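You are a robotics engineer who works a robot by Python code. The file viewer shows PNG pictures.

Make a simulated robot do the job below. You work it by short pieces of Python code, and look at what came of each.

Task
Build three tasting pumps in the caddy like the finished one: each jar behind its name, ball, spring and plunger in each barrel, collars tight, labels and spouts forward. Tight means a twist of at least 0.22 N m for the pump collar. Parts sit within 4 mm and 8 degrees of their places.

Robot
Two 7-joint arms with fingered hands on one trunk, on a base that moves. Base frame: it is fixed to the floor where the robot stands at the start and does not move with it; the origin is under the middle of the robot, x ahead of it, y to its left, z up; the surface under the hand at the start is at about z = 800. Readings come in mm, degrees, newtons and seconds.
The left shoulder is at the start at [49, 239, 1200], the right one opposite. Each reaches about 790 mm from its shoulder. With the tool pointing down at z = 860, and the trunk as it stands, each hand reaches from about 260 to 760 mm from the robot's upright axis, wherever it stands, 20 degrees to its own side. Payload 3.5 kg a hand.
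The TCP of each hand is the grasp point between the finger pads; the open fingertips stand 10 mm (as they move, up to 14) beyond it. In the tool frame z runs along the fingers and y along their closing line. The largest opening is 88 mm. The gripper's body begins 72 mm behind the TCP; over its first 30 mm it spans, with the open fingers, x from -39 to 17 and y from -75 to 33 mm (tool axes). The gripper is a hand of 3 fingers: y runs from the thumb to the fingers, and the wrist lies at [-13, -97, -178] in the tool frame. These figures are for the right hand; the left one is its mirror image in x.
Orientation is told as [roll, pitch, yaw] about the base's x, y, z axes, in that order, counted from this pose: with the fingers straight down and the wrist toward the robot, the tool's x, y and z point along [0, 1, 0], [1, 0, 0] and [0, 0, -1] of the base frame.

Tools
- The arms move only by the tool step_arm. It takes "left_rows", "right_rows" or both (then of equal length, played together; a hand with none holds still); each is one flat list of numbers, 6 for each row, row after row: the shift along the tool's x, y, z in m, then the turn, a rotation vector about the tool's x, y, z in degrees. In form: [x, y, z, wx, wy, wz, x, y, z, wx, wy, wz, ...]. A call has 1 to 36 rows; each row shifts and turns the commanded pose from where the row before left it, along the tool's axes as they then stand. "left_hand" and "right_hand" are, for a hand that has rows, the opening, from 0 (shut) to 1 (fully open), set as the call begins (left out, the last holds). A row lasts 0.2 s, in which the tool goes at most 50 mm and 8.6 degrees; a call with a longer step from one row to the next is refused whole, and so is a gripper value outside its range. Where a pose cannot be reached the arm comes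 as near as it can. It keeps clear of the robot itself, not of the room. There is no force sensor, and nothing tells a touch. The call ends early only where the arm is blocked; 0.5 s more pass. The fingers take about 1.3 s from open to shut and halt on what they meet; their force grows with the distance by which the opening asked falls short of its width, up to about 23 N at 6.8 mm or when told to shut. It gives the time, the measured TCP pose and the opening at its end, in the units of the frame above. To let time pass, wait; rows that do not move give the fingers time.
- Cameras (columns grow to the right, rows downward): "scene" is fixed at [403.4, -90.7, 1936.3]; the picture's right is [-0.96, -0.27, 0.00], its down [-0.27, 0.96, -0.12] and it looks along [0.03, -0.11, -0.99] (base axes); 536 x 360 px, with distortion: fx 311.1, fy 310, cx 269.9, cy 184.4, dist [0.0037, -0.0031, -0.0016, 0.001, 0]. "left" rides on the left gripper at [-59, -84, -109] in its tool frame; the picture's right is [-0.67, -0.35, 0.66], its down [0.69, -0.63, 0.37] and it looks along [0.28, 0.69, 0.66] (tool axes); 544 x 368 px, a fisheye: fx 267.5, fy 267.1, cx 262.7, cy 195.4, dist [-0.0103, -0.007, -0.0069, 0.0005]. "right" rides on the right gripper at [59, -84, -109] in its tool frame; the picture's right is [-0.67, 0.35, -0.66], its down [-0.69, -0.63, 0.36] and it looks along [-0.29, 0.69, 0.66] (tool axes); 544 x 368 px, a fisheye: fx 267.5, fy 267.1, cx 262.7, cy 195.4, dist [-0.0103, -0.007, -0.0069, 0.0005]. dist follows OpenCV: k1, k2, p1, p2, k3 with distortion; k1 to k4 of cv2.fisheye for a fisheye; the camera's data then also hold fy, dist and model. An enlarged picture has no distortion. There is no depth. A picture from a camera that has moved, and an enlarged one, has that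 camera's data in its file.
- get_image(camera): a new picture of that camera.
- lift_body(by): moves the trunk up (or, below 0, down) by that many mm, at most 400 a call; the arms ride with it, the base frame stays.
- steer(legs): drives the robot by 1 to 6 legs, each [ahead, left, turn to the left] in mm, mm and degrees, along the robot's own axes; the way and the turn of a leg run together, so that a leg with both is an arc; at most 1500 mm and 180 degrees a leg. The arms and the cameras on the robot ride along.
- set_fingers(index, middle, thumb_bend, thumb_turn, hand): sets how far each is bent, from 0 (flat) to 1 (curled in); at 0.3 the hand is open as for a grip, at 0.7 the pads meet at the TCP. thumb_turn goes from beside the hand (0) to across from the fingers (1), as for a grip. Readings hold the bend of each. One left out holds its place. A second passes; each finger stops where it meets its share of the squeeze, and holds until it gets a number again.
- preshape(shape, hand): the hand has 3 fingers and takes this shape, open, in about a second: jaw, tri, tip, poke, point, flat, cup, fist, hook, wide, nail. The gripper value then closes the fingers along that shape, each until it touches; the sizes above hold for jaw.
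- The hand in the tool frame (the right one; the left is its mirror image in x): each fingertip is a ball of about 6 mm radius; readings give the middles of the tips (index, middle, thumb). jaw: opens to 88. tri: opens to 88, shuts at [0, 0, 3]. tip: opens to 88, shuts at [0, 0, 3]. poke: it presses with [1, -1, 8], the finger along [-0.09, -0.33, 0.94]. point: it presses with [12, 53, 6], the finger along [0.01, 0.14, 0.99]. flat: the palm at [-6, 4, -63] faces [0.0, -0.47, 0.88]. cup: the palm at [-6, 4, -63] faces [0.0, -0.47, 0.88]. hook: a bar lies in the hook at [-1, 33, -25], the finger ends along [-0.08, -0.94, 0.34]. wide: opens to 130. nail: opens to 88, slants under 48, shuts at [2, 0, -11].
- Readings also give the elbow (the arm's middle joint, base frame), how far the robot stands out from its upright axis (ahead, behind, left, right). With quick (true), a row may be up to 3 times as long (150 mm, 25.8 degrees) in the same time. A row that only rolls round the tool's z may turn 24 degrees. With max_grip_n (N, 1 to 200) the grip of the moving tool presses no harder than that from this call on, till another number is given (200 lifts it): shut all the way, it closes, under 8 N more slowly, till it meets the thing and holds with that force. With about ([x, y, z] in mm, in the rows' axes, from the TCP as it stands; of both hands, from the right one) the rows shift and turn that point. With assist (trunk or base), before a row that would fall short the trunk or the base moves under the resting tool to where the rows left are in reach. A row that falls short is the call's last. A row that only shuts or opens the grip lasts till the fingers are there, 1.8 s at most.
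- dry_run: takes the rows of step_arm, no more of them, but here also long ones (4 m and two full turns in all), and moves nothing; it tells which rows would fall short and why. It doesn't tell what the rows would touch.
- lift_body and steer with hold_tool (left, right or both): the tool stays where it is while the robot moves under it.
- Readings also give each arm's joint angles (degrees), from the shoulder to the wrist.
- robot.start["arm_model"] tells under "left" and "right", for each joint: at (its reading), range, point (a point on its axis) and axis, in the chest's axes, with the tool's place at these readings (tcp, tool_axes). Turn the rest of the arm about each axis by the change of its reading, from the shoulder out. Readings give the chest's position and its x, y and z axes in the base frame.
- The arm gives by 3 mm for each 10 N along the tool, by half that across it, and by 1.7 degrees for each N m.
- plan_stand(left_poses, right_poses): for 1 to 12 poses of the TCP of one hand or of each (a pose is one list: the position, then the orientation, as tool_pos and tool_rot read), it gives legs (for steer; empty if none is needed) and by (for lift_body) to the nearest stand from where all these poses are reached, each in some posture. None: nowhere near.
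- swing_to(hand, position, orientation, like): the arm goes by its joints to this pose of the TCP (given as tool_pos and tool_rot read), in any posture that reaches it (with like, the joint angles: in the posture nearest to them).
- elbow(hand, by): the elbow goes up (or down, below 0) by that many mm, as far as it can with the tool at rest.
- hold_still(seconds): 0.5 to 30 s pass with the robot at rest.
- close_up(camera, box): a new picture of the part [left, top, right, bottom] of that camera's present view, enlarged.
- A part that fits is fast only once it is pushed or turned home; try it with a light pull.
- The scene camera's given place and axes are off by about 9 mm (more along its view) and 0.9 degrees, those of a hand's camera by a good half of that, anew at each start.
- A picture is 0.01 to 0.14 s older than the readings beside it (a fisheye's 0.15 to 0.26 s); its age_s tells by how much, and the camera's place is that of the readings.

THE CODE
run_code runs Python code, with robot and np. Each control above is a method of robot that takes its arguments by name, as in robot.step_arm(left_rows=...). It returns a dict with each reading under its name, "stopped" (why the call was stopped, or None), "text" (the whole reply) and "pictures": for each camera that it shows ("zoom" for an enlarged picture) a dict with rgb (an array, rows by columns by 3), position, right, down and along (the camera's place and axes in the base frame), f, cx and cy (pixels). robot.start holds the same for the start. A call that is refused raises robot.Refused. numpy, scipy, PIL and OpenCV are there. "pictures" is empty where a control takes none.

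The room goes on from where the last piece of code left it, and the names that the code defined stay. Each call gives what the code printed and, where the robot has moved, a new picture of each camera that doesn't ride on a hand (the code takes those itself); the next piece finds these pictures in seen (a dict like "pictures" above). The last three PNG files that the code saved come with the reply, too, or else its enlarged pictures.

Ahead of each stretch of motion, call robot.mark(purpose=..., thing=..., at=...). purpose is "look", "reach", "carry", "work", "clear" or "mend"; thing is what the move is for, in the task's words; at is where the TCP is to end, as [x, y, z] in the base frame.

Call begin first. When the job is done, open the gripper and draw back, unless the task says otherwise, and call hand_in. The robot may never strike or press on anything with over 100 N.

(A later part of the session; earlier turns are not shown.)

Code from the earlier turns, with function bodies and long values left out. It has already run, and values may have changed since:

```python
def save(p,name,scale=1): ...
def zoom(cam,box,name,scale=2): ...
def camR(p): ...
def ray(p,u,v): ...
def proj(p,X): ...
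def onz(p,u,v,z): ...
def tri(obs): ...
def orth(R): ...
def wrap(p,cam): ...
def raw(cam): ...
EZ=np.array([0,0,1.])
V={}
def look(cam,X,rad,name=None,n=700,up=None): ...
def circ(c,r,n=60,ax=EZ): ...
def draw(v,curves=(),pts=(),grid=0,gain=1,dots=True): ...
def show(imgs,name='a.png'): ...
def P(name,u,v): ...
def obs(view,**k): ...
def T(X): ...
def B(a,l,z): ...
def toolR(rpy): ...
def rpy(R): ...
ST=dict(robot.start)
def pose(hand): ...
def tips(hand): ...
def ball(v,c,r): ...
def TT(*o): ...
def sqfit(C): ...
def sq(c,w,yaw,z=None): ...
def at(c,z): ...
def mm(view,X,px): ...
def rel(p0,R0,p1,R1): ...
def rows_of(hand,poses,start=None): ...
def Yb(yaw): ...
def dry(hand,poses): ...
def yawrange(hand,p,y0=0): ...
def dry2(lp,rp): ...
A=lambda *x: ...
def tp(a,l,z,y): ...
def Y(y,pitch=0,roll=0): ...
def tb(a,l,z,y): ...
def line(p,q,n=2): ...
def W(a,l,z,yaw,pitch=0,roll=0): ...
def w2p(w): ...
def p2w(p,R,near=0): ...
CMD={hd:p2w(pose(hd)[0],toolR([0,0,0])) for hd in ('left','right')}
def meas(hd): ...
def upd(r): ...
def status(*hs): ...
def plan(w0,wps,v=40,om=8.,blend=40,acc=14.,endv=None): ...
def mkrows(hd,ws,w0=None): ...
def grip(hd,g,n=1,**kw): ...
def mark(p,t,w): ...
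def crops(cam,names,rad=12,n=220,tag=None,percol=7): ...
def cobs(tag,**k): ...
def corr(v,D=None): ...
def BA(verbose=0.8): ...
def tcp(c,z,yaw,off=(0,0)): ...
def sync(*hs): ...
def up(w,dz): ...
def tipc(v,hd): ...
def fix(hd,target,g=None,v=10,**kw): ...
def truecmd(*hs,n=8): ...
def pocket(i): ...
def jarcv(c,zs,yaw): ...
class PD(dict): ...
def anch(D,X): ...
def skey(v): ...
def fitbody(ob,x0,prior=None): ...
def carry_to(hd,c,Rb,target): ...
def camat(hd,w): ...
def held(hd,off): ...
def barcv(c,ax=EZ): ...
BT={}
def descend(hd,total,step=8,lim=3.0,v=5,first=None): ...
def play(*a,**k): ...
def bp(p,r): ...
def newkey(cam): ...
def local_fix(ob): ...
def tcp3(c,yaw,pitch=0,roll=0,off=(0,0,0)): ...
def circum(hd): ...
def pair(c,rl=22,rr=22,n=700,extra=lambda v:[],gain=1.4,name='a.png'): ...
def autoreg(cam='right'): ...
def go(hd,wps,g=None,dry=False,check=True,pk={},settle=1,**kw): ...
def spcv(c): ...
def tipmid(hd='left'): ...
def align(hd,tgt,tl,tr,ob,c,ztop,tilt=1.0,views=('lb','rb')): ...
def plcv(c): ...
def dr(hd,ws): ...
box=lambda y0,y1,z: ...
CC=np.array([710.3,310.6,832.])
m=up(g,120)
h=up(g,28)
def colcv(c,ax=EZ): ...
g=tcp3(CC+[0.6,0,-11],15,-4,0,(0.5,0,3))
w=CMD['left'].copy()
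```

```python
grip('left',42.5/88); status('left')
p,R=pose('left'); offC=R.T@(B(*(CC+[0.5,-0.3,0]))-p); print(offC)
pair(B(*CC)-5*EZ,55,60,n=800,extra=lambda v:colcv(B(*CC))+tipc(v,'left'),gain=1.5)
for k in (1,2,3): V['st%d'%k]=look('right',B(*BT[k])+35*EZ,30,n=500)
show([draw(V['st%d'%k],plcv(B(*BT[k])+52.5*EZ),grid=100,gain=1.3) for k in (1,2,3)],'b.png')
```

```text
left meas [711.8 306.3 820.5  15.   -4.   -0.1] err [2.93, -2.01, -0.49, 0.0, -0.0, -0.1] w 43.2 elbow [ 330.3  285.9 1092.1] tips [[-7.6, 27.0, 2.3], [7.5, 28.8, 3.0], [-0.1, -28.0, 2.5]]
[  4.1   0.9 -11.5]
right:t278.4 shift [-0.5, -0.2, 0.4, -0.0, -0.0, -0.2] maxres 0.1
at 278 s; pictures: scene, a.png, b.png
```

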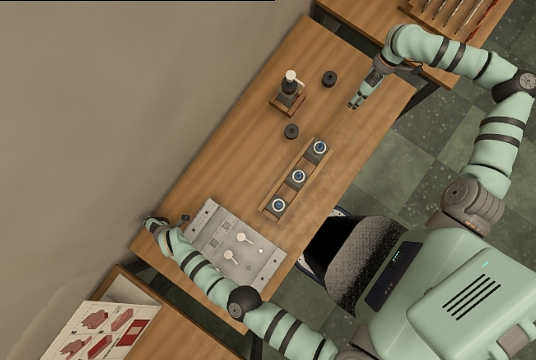

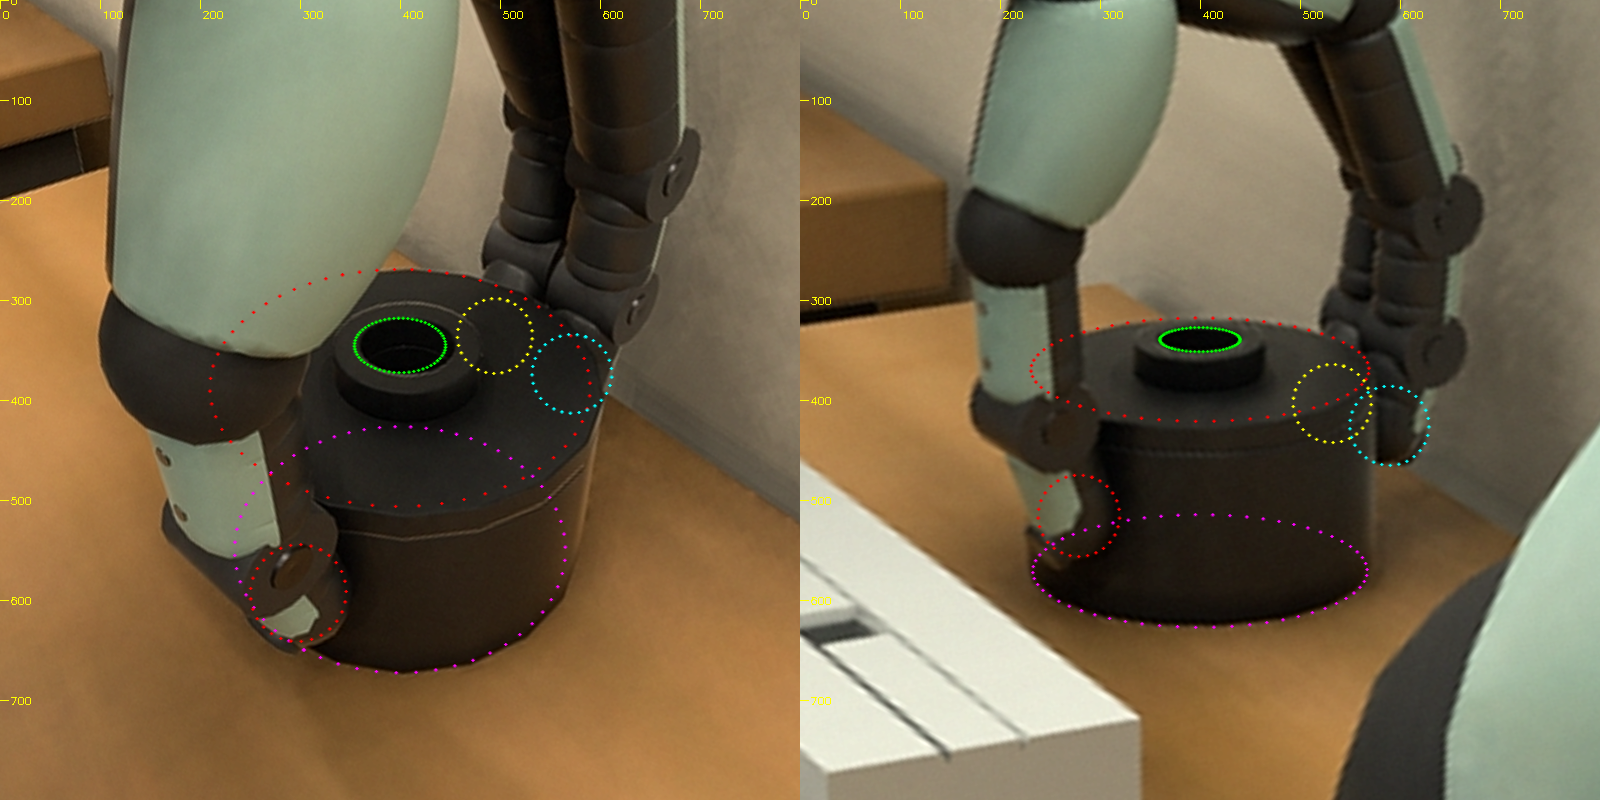

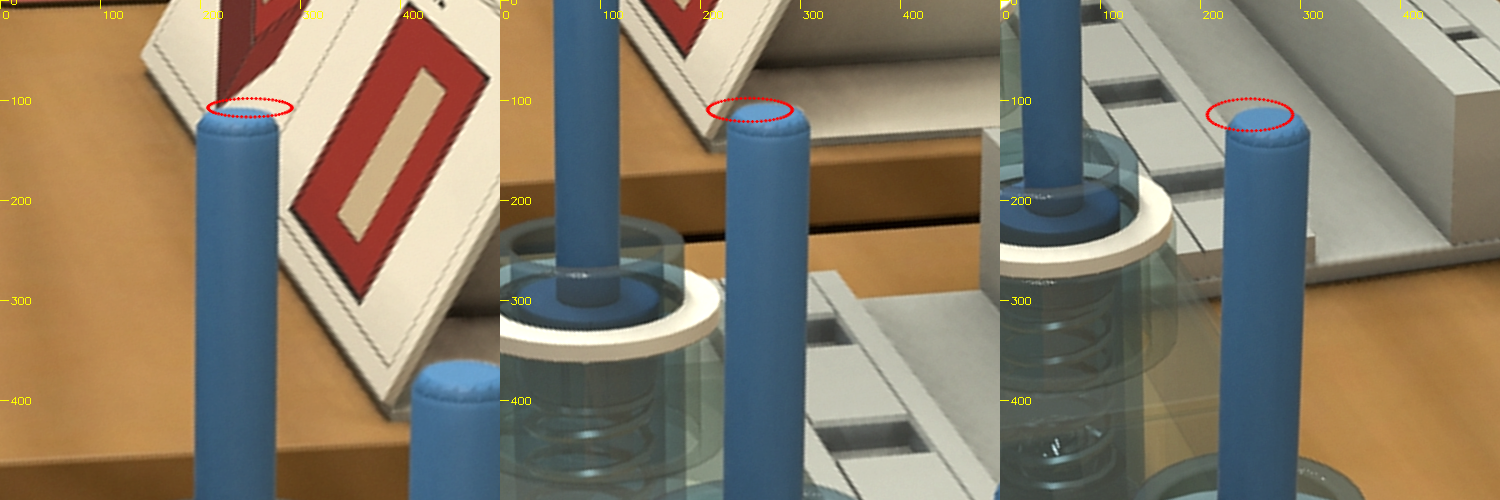

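```python
X=onz(*P('lb',407,345),836.5); offC=R.T@(X-4.5*EZ-p); print(T(X),offC)
offC=np.array([2.0,0.3,-11.0])
ST1=np.array([413.0,16.8,1000.])
hv=tcp3(ST1+[-1.5,0,39],32,-4,0,offC); print(hv)
w0=CMD['left'].copy(); m0=up(w0,25); m0[0]-=3; m1=up(w0,170); m1[:2]+=[-70,-50]; m2=up(hv,18)
sw=[tcp3(ST1+[0,0,-45],y,-4,0,offC) for y in range(32,-190,-20)]
print(dr('left',[m0,m1,m2,hv]+sw))
```

```text
[710.9 309.8 836.5] [  3.6   0.9 -11.5]
[ 413.    15.4 1028.    32.    -4.     0. ]
left hand would fall short: row 5 (row 5: the arm would meet the robot's body; short by 9.0 mm and 0.0 degrees; another posture of the arm reaches the last pose; with assist the robot looks for a place from which the rows are in reach)
at 278 s; pictures: scene
```

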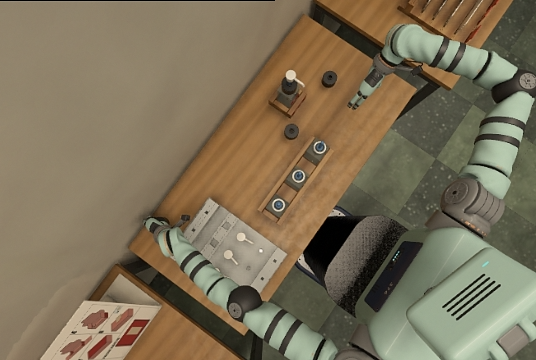

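```python
for y0 in (25,15,5):
    hv=tcp3(ST1+[-1.5,0,39],y0,-4,0,offC); m2=up(hv,18)
    sw=[tcp3(ST1+[0,0,-45],y,-4,0,offC) for y in range(y0,-215,-15)]
    print(y0,dr('left',[m0,m1,m2,hv,up(hv,-40)]+sw)[:250], len(sw)+5)
```

```text
25 every row is in reach 21
15 every row is in reach 21
5 every row is in reach 20
at 278 s; pictures: scene
```

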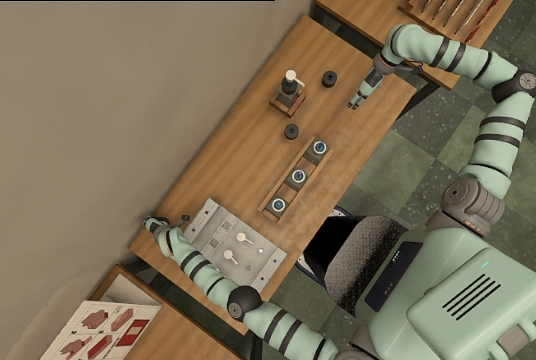

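```python
hv=tcp3(ST1+[-1.5,0,39],20,-4,0,offC); m2=up(hv,22)
mark('carry','collar',up(hv,-82))
r=go('left',[(m0,12),(m1,40),(m2,40),(hv,8)],settle=2,pk=dict(blend=[10,70,14]))
status('left'); c=held('left',offC)
pair(c-25*EZ,55,55,n=900,extra=lambda v:colcv(c)+[circ(B(*ST1),5)],gain=1.5)
```

```text
dry 20 rows (every 1): every row is in reach
left meas [ 415.6   14.4 1027.    19.7   -4.     0.1] err [3.0, -0.69, -1.01, -0.3, -0.0, 0.1] w 43.7 elbow [ 353.   268.1 1257.4] tips [[-6.9, 26.7, 3.3], [6.3, 28.9, 3.0], [0.0, -28.6, 1.5]]
right:t283.6 shift [-0.6, -0.1, 0.4, 0.0, -0.0, -0.2] maxres 0.3
at 284 s; pictures: scene, a.png
```

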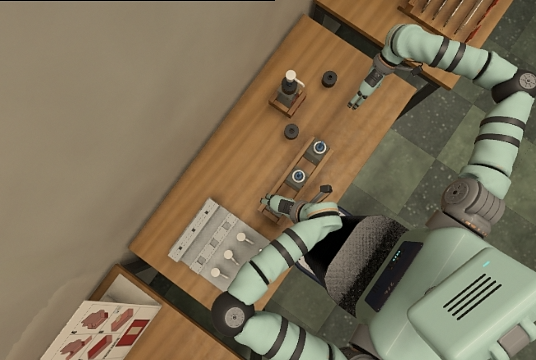

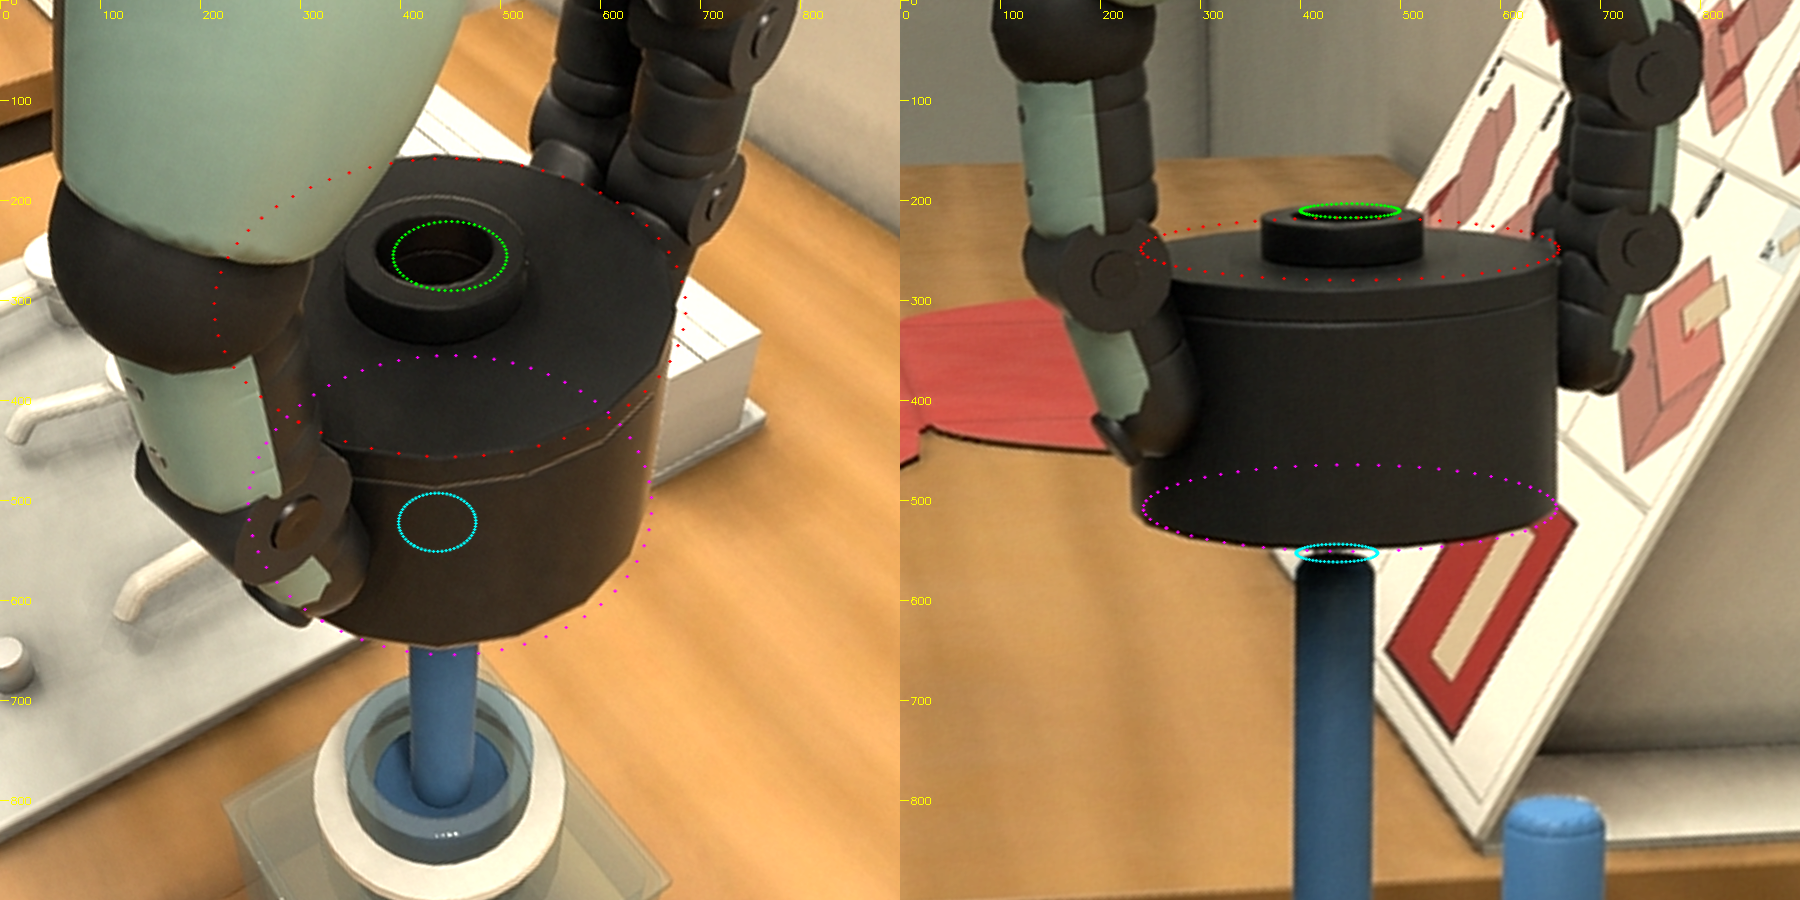

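```python
v1=look('left',B(*BT[1]),28,'l1',n=700); v2=look('left',c+4.5*EZ,16,'l2',n=700); v3=look('right',B(*BT[1]),28,'r1',n=700); v4=look('scene',B(*BT[1])+50*EZ,45,'s1',n=700)
show([draw(v1,[circ(B(*BT[1]),15)],grid=100,gain=1.2),draw(v2,[circ(c+4.5*EZ,6),circ(c+4.5*EZ,9.7)],grid=100,gain=3)],'a.png')
show([draw(v3,[circ(B(*BT[1]),15)],grid=100,gain=1.2),draw(v4,colcv(c),grid=100,gain=2)],'b.png')
```

```text
at 284 s; pictures: a.png, b.png
```

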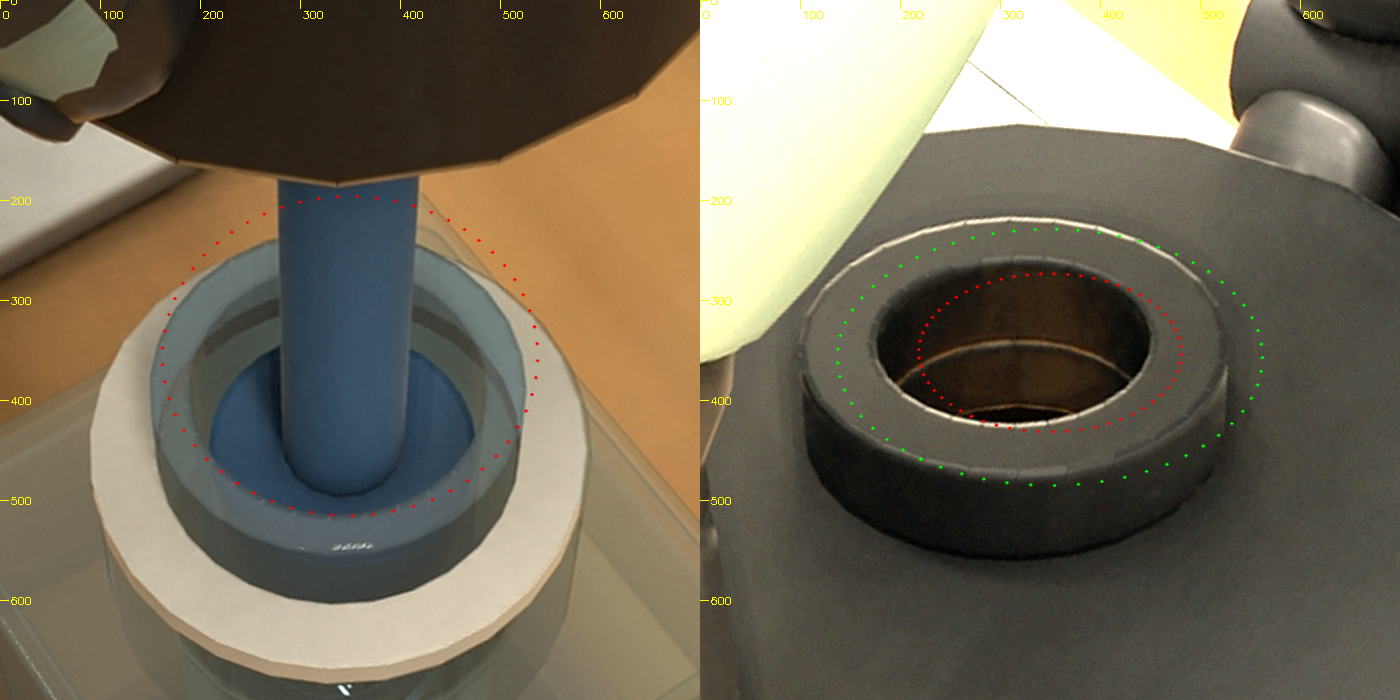

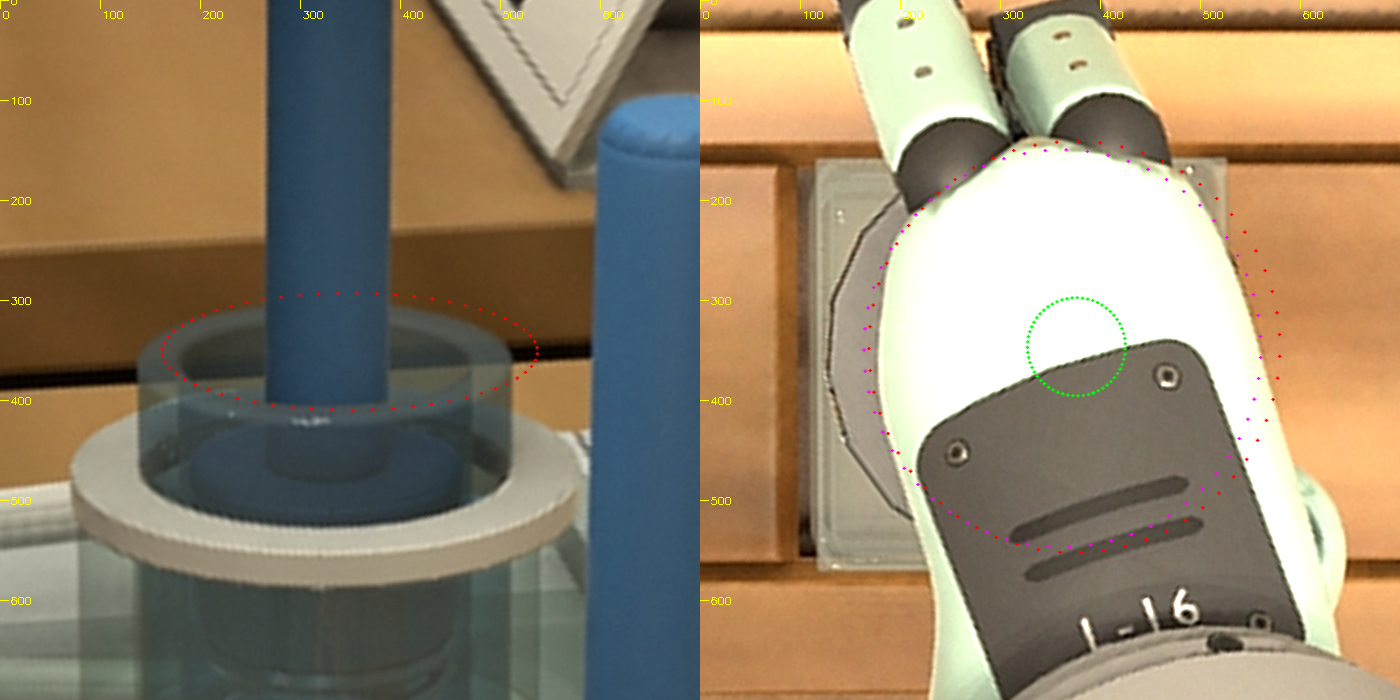

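```python
local_fix([('l1',B(*BT[1]),338,391)]); local_fix([('r1',B(*BT[1]),324,363)])
Xb=TT(('l2',314,340),('rb',442,215))
print('boss from left at that height',T(onz(*P('l2',314,340),Xb[2])))
# stem: base and upper point
print('stem foot',T(onz(*P('l1',343,443),937.5)), T(onz(*P('r1',326,462),937.5)))
o,d=ray(*P('rb',435,560)); cl=corr(V['l1'])
for l in (13,15,17,19,21):
    t=(l-T(o)[1])/(T(o+d)-T(o))[1]; S=o+d*t; F=onz(*P('l1',343,443),937.5); uv=proj(cl,np.array([F+(S-F)*s for s in np.linspace(0,1,50)]))
    print(T(S),'x at y=190:',np.interp(190,uv[::-1,1],uv[::-1,0]))
```

```text
left:t283.6 shift [-2.2, -1.4, 1.1, 0.1, -0.1, 0.0] maxres 0.2
right:t283.6 shift [0.2, 0.3, 0.1, -0.0, 0.0, 0.0] maxres 0.0
[ 416.7   21.1 1042.4] err [0.2 0.2]
boss from left at that height [ 416.9   21.2 1042.4]
stem foot [415.   17.8 937.5] [415.2  21.9 937.5]
[ 414.3   13.  1001. ] x at y=190: 360.4617676224953
[ 414.6   15.  1000.5] x at y=190: 352.4095429713656
[ 415.    17.  1000.1] x at y=190: 345.08074559258614
[415.3  19.  999.6] x at y=190: 338.38207547601303
[415.6  21.  999.1] x at y=190: 332.23561512038464
at 284 s; pictures: none, as the robot has not moved
```

```python
w=CMD['left'].copy(); w[:2]+=[-1.9,-4.7]
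go('left',[(up(w,-8),6),(up(w,-30),9),(up(w,-50),5)],settle=2,check=False,pk=dict(blend=4))
status('left'); offC=offC+[1.5,-0.9,0]; c=held('left',offC)
pair(c-15*EZ,55,55,n=900,extra=lambda v:colcv(c)+[circ(B(*ST1),5)],gain=1.5)
```

```text
left meas [413.1  10.3 978.5  19.7  -4.    0.1] err [2.34, -0.03, 0.49, -0.3, -0.0, 0.1] w 43.5 elbow [ 358.7  254.9 1230.2] tips [[-6.9, 26.7, 3.3], [7.3, 27.5, 3.9], [-0.5, -28.6, 2.9]]
right:t285.9 shift [-0.6, -0.2, 0.4, 0.0, -0.0, -0.1] maxres 0.2
at 286 s; pictures: scene, a.png
```

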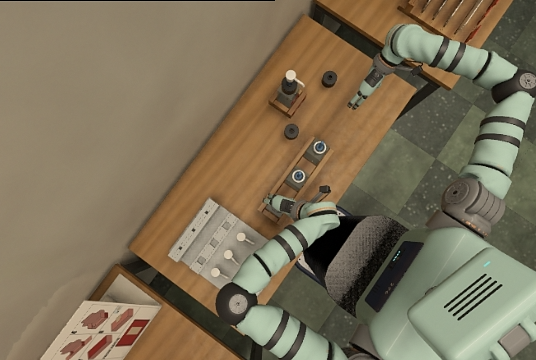

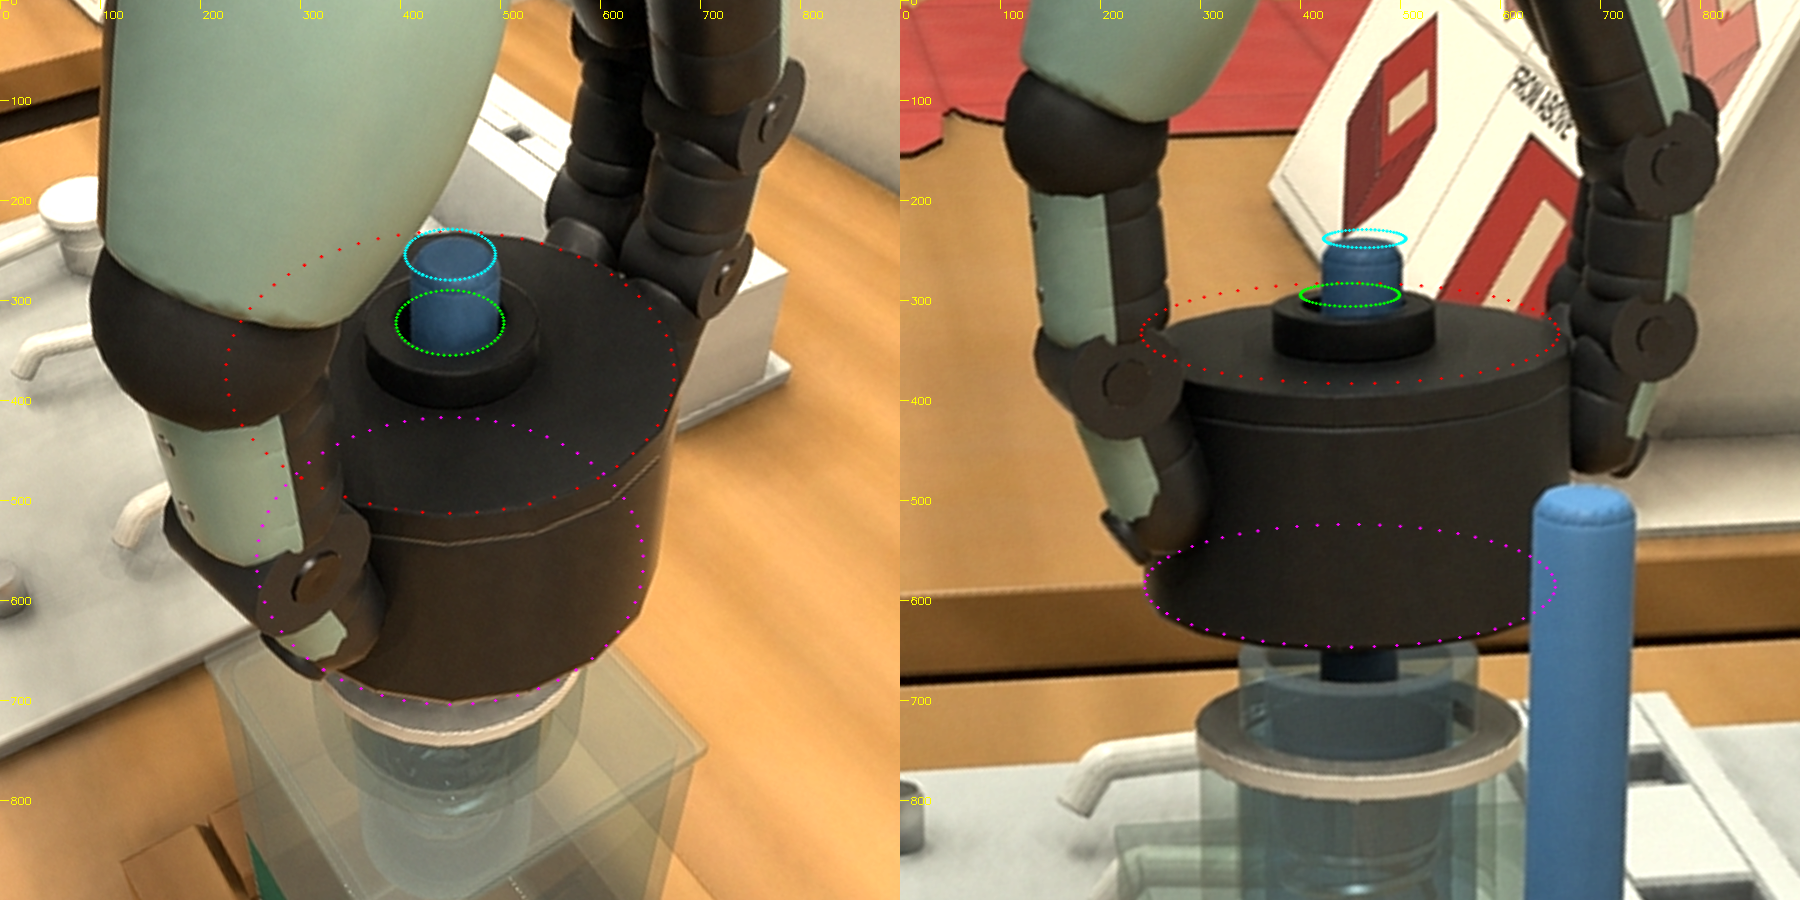

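```python
w=CMD['left'].copy(); w[:2]+=[0.5,1.0]
go('left',[(up(w,-16),8),(up(w,-28),4)],settle=2,check=False,pk=dict(blend=4))
status('left'); c=held('left',offC); print(T(c))
pair(c-15*EZ,55,55,n=900,extra=lambda v:colcv(c)+[circ(B(*ST1),5)],gain=1.5)
```

```text
left meas [412.1  11.9 950.7  19.7  -3.9   0.1] err [0.84, 0.52, 0.69, -0.3, 0.1, 0.1] w 43.8 elbow [ 356.4  256.5 1214. ] tips [[-7.0, 27.6, 3.0], [7.2, 28.8, 3.5], [-0.5, -28.6, 2.9]]
[409.6  14.7 961.6]
right:t287.7 shift [-0.5, -0.1, 0.6, 0.0, -0.0, -0.1] maxres 0.3
at 288 s; pictures: scene, a.png
```

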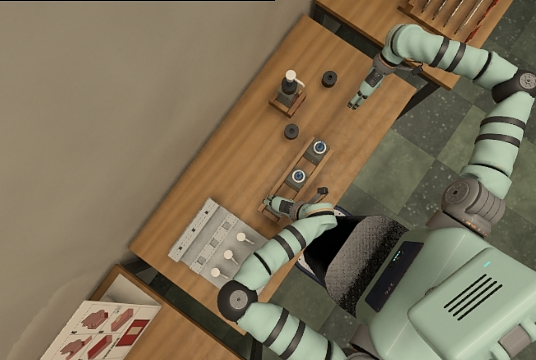

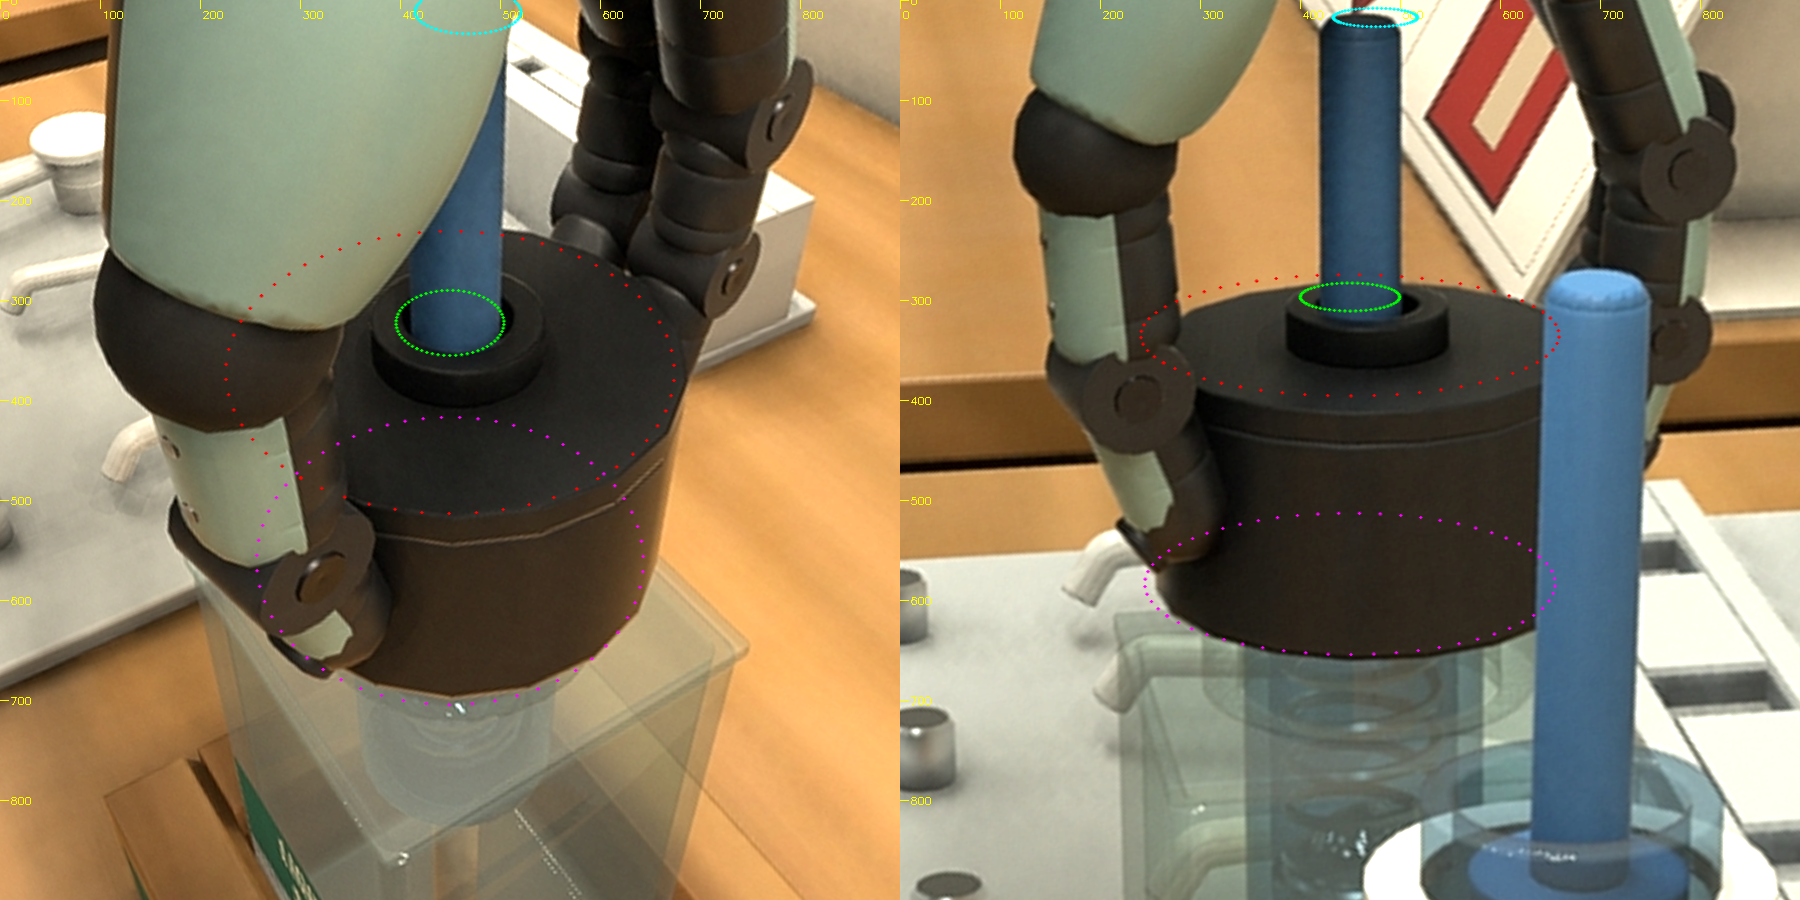

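```python
def colview(k,name,cam='right',z=945,rad=40,n=800):
    v=look(cam,B(BT[k][0],BT[k][1],z),rad,name,n=n); return v
def zscale(v,k,r=25.8,zs=range(915,970,5)):
    c=corr(v); d=(c['position']-B(*BT[k])); d[2]=0; d/=np.linalg.norm(d); e=np.cross(d,EZ)
    return [np.array([B(BT[k][0],BT[k][1],z)+d*r-e*2,B(BT[k][0],BT[k][1],z)+d*r+e*2]) for z in zs]
va=colview(1,'ca')
go('left',[(up(CMD['left'],-4),3)],settle=2,check=False); status('left'); autoreg()
vb=colview(1,'cb')
show([draw(v,zscale(v,1),grid=100,gain=1.8) for v in (va,vb)])
```

```text
left meas [413.3  11.9 949.5  19.7  -4.    0.1] err [2.11, 0.56, 3.49, -0.3, -0.0, 0.1] w 43.8 elbow [ 356.8  256.3 1206. ] tips [[-7.0, 27.6, 3.0], [8.0, 28.2, 3.4], [-1.0, -28.1, 2.3]]
right:t288.6 shift [-0.4, -0.4, 0.3, -0.0, -0.0, -0.1] maxres 0.3
at 289 s; pictures: scene, a.png
```

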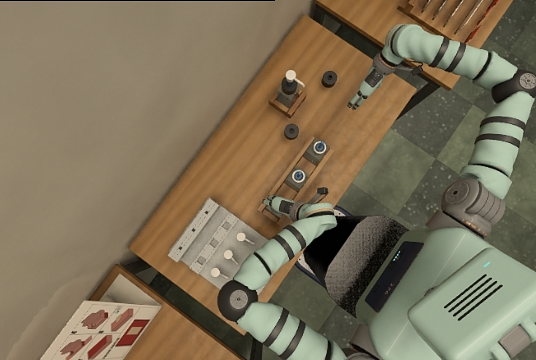

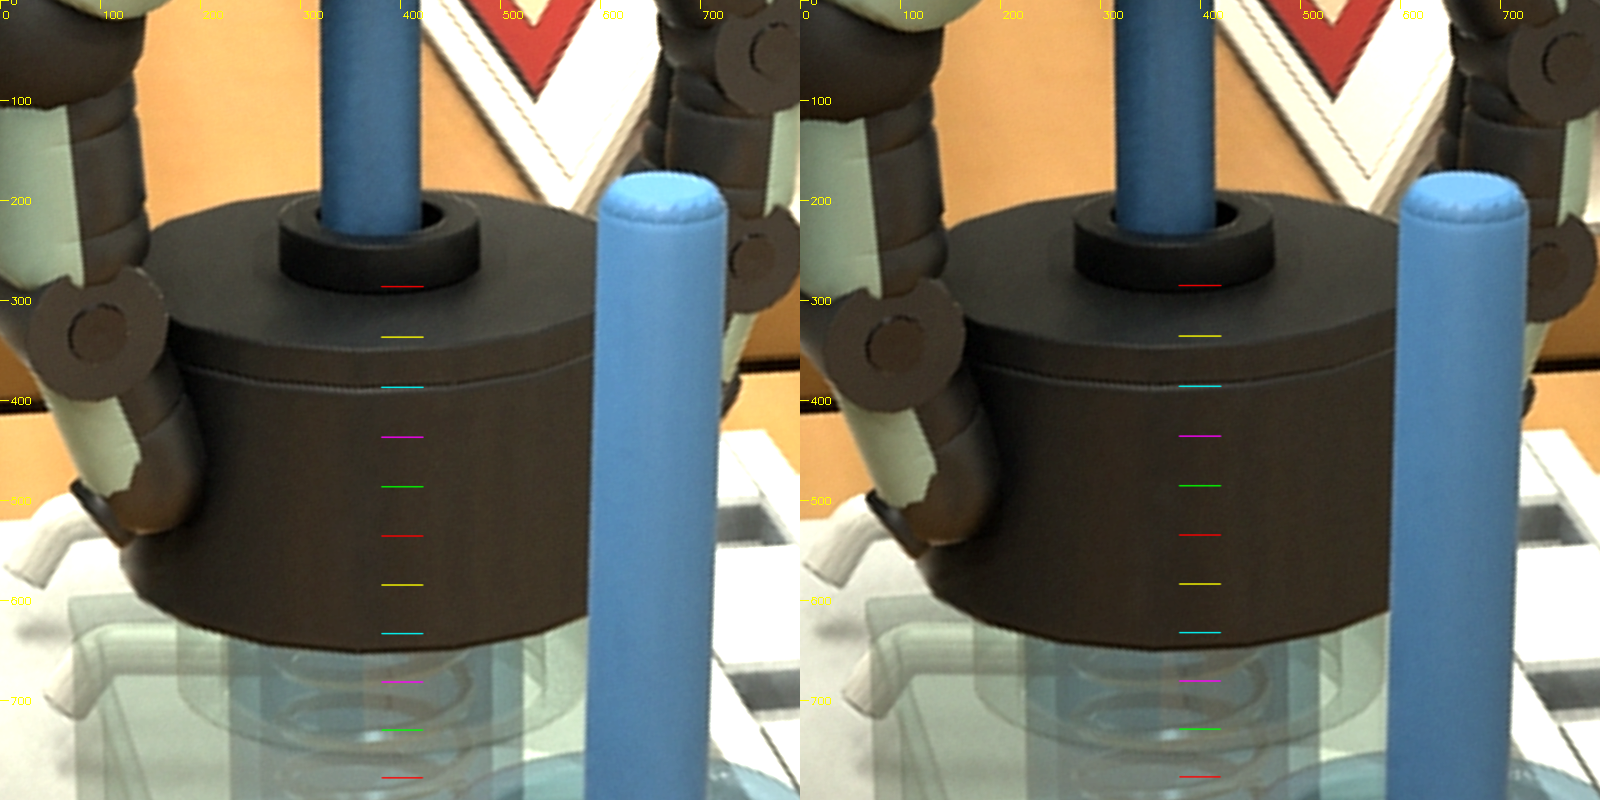

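```python
offC=np.array([2.5,-0.2,-11.])
def axis_of(hd,off): p,R=w2p(CMD[hd]); return T(p+R@off)
def turn(hd,off,dyaw,dz=0,dxy=(0,0),om=8,g=None,settle=1,run=True,**kw):
    w0=CMD[hd].copy(); c0=axis_of(hd,off); n=int(np.ceil(abs(dyaw)/om))+1
    inc=np.ones(n); inc[0]=inc[-1]=0.5; s=np.cumsum(inc)/inc.sum()
    ws=[tcp3(c0+np.r_[dxy,dz]*t,w0[3]+dyaw*t,w0[4],w0[5],off) for t in s]; ws+=[ws[-1]]*settle
    if not run: return ws
    return play(**{hd:ws,hd[0]+'h':g},**kw)
print(axis_of('left',offC))
mark('work','collar',CMD['left'])
turn('left',offC,-110,dz=-0.3,settle=2); status('left'); autoreg()
vc=colview(1,'cc'); newkey('left')
show([draw(v,zscale(v,1),grid=100,gain=1.8) for v in (vb,vc)])
show([draw(colview(1,'cl','left'),grid=100,gain=1.8),look('scene',B(414,-95,850),220,n=800)],'b.png')
```

```text
[409.5  13.4 957. ]
left meas [407.6  13.4 945.8 -90.1  -3.9   0.2] err [0.59, 1.0, 0.09, -0.1, 0.1, 0.2] w 43.8 elbow [ 325.7  374.7 1221.8] tips [[-6.5, 25.8, 2.3], [7.3, 29.0, 3.0], [-0.5, -29.4, 4.1]]
right:t292.3 shift [-0.4, -0.0, 0.7, 0.0, -0.0, -0.2] maxres 0.2
at 292 s; pictures: scene, a.png, b.png
```

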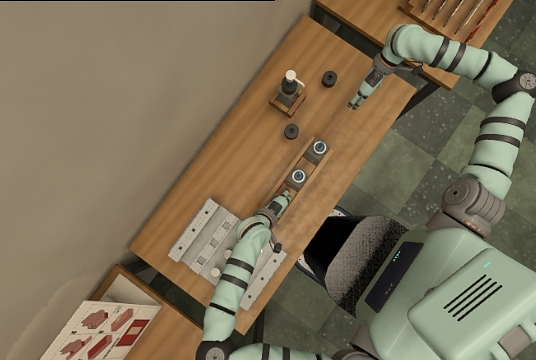

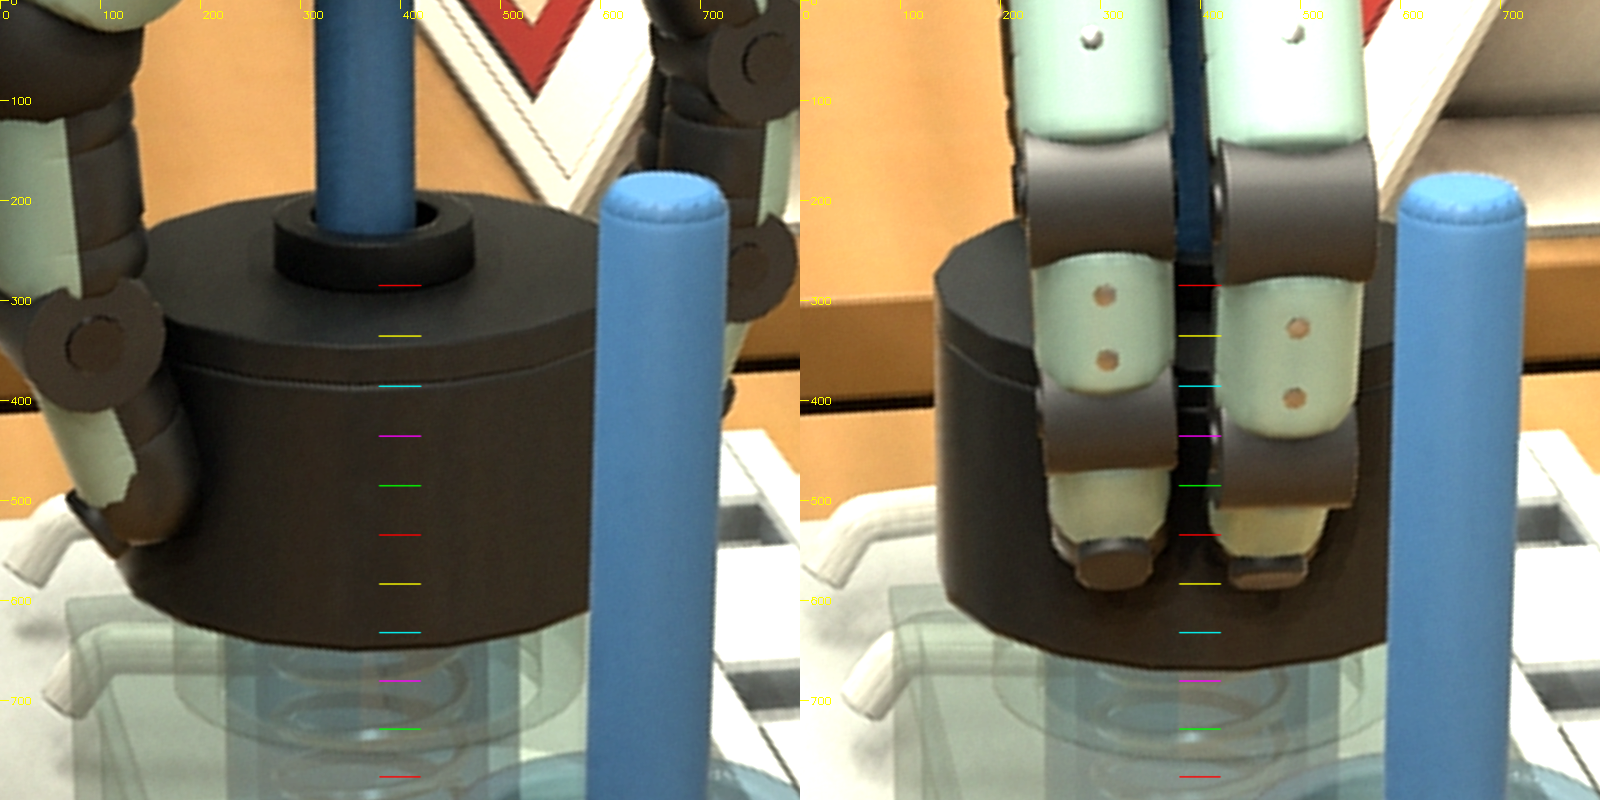

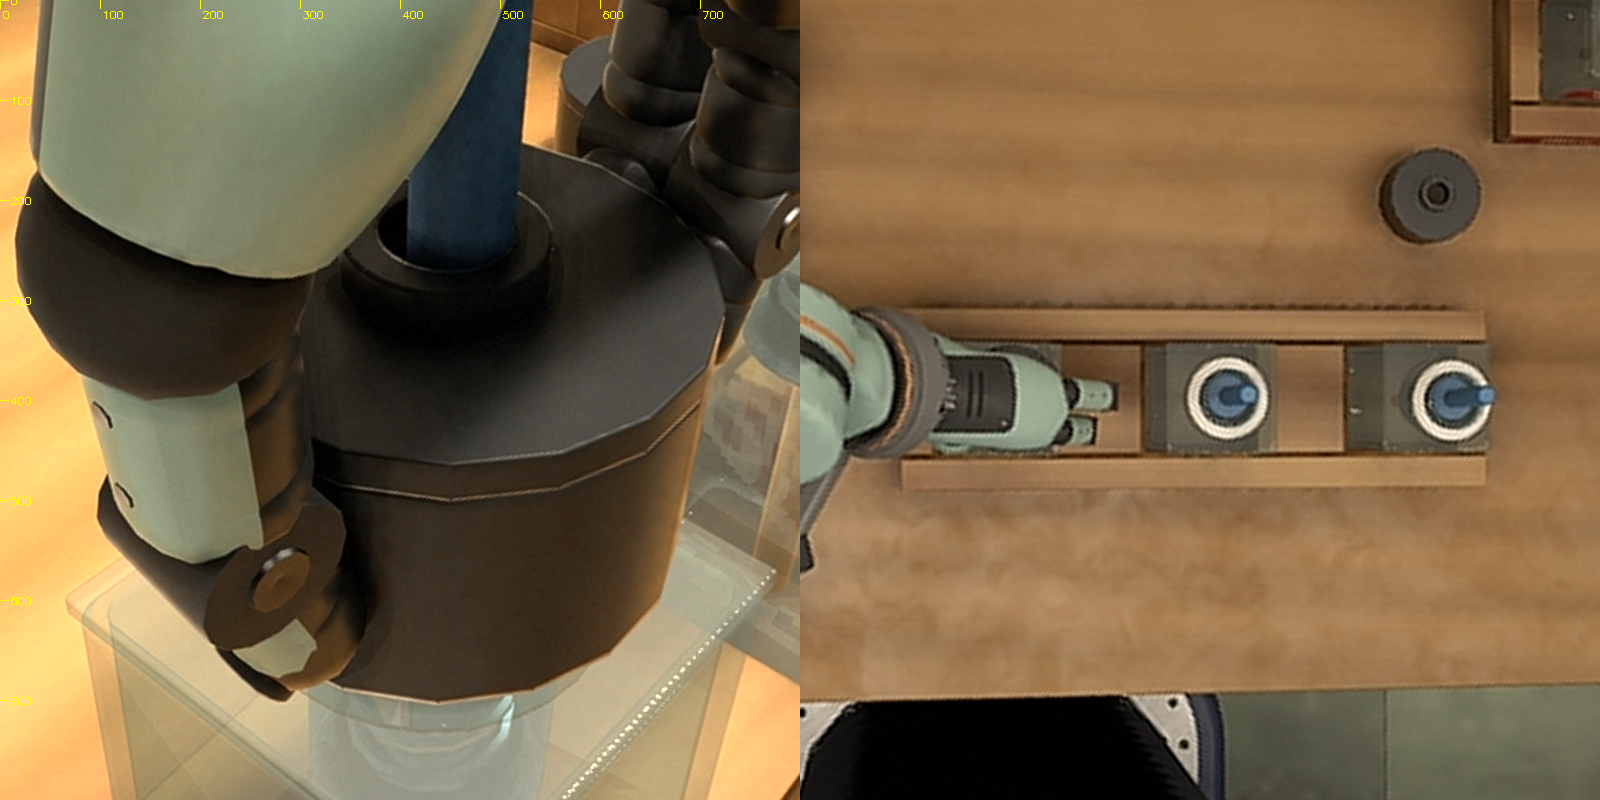

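```python
ws=turn('left',offC,-105,dz=-1.8,settle=2,run=False)
if play(left=ws,dry=True): play(left=ws)
status('left'); autoreg()
vd=colview(1,'cd'); newkey('left')
show([draw(v,zscale(v,1),grid=100,gain=1.8) for v in (vc,vd)])
show([draw(colview(1,'cl','left'),grid=100,gain=1.8),look('scene',B(414,-95,850),220,n=800)],'b.png'); print(ST['left_joint angles'])
```

```text
dry 17 rows (every 1): left hand would fall short: row 14 (row 14: joint 5 at its end (1 is at the shoulder); short by 2.0 mm and 8.0 degrees; another posture of the arm reaches the last pose; with assist the robot looks for a place from which the rows are in reach)
left meas [407.6  13.4 945.8 -90.1  -3.9   0.2] err [0.59, 1.0, 0.09, -0.1, 0.1, 0.2] w 43.8 elbow [ 325.7  374.7 1221.8] tips [[-6.5, 25.8, 2.3], [7.3, 29.0, 3.0], [-0.5, -29.4, 4.1]]
right:t292.3 shift [-0.4, -0.0, 0.7, 0.0, -0.0, -0.2] maxres 0.2
[87.8, 50.5, -92.4, 108.6, 113.5, -35.3, -17.5]
at 292 s; pictures: scene, a.png, b.png
```

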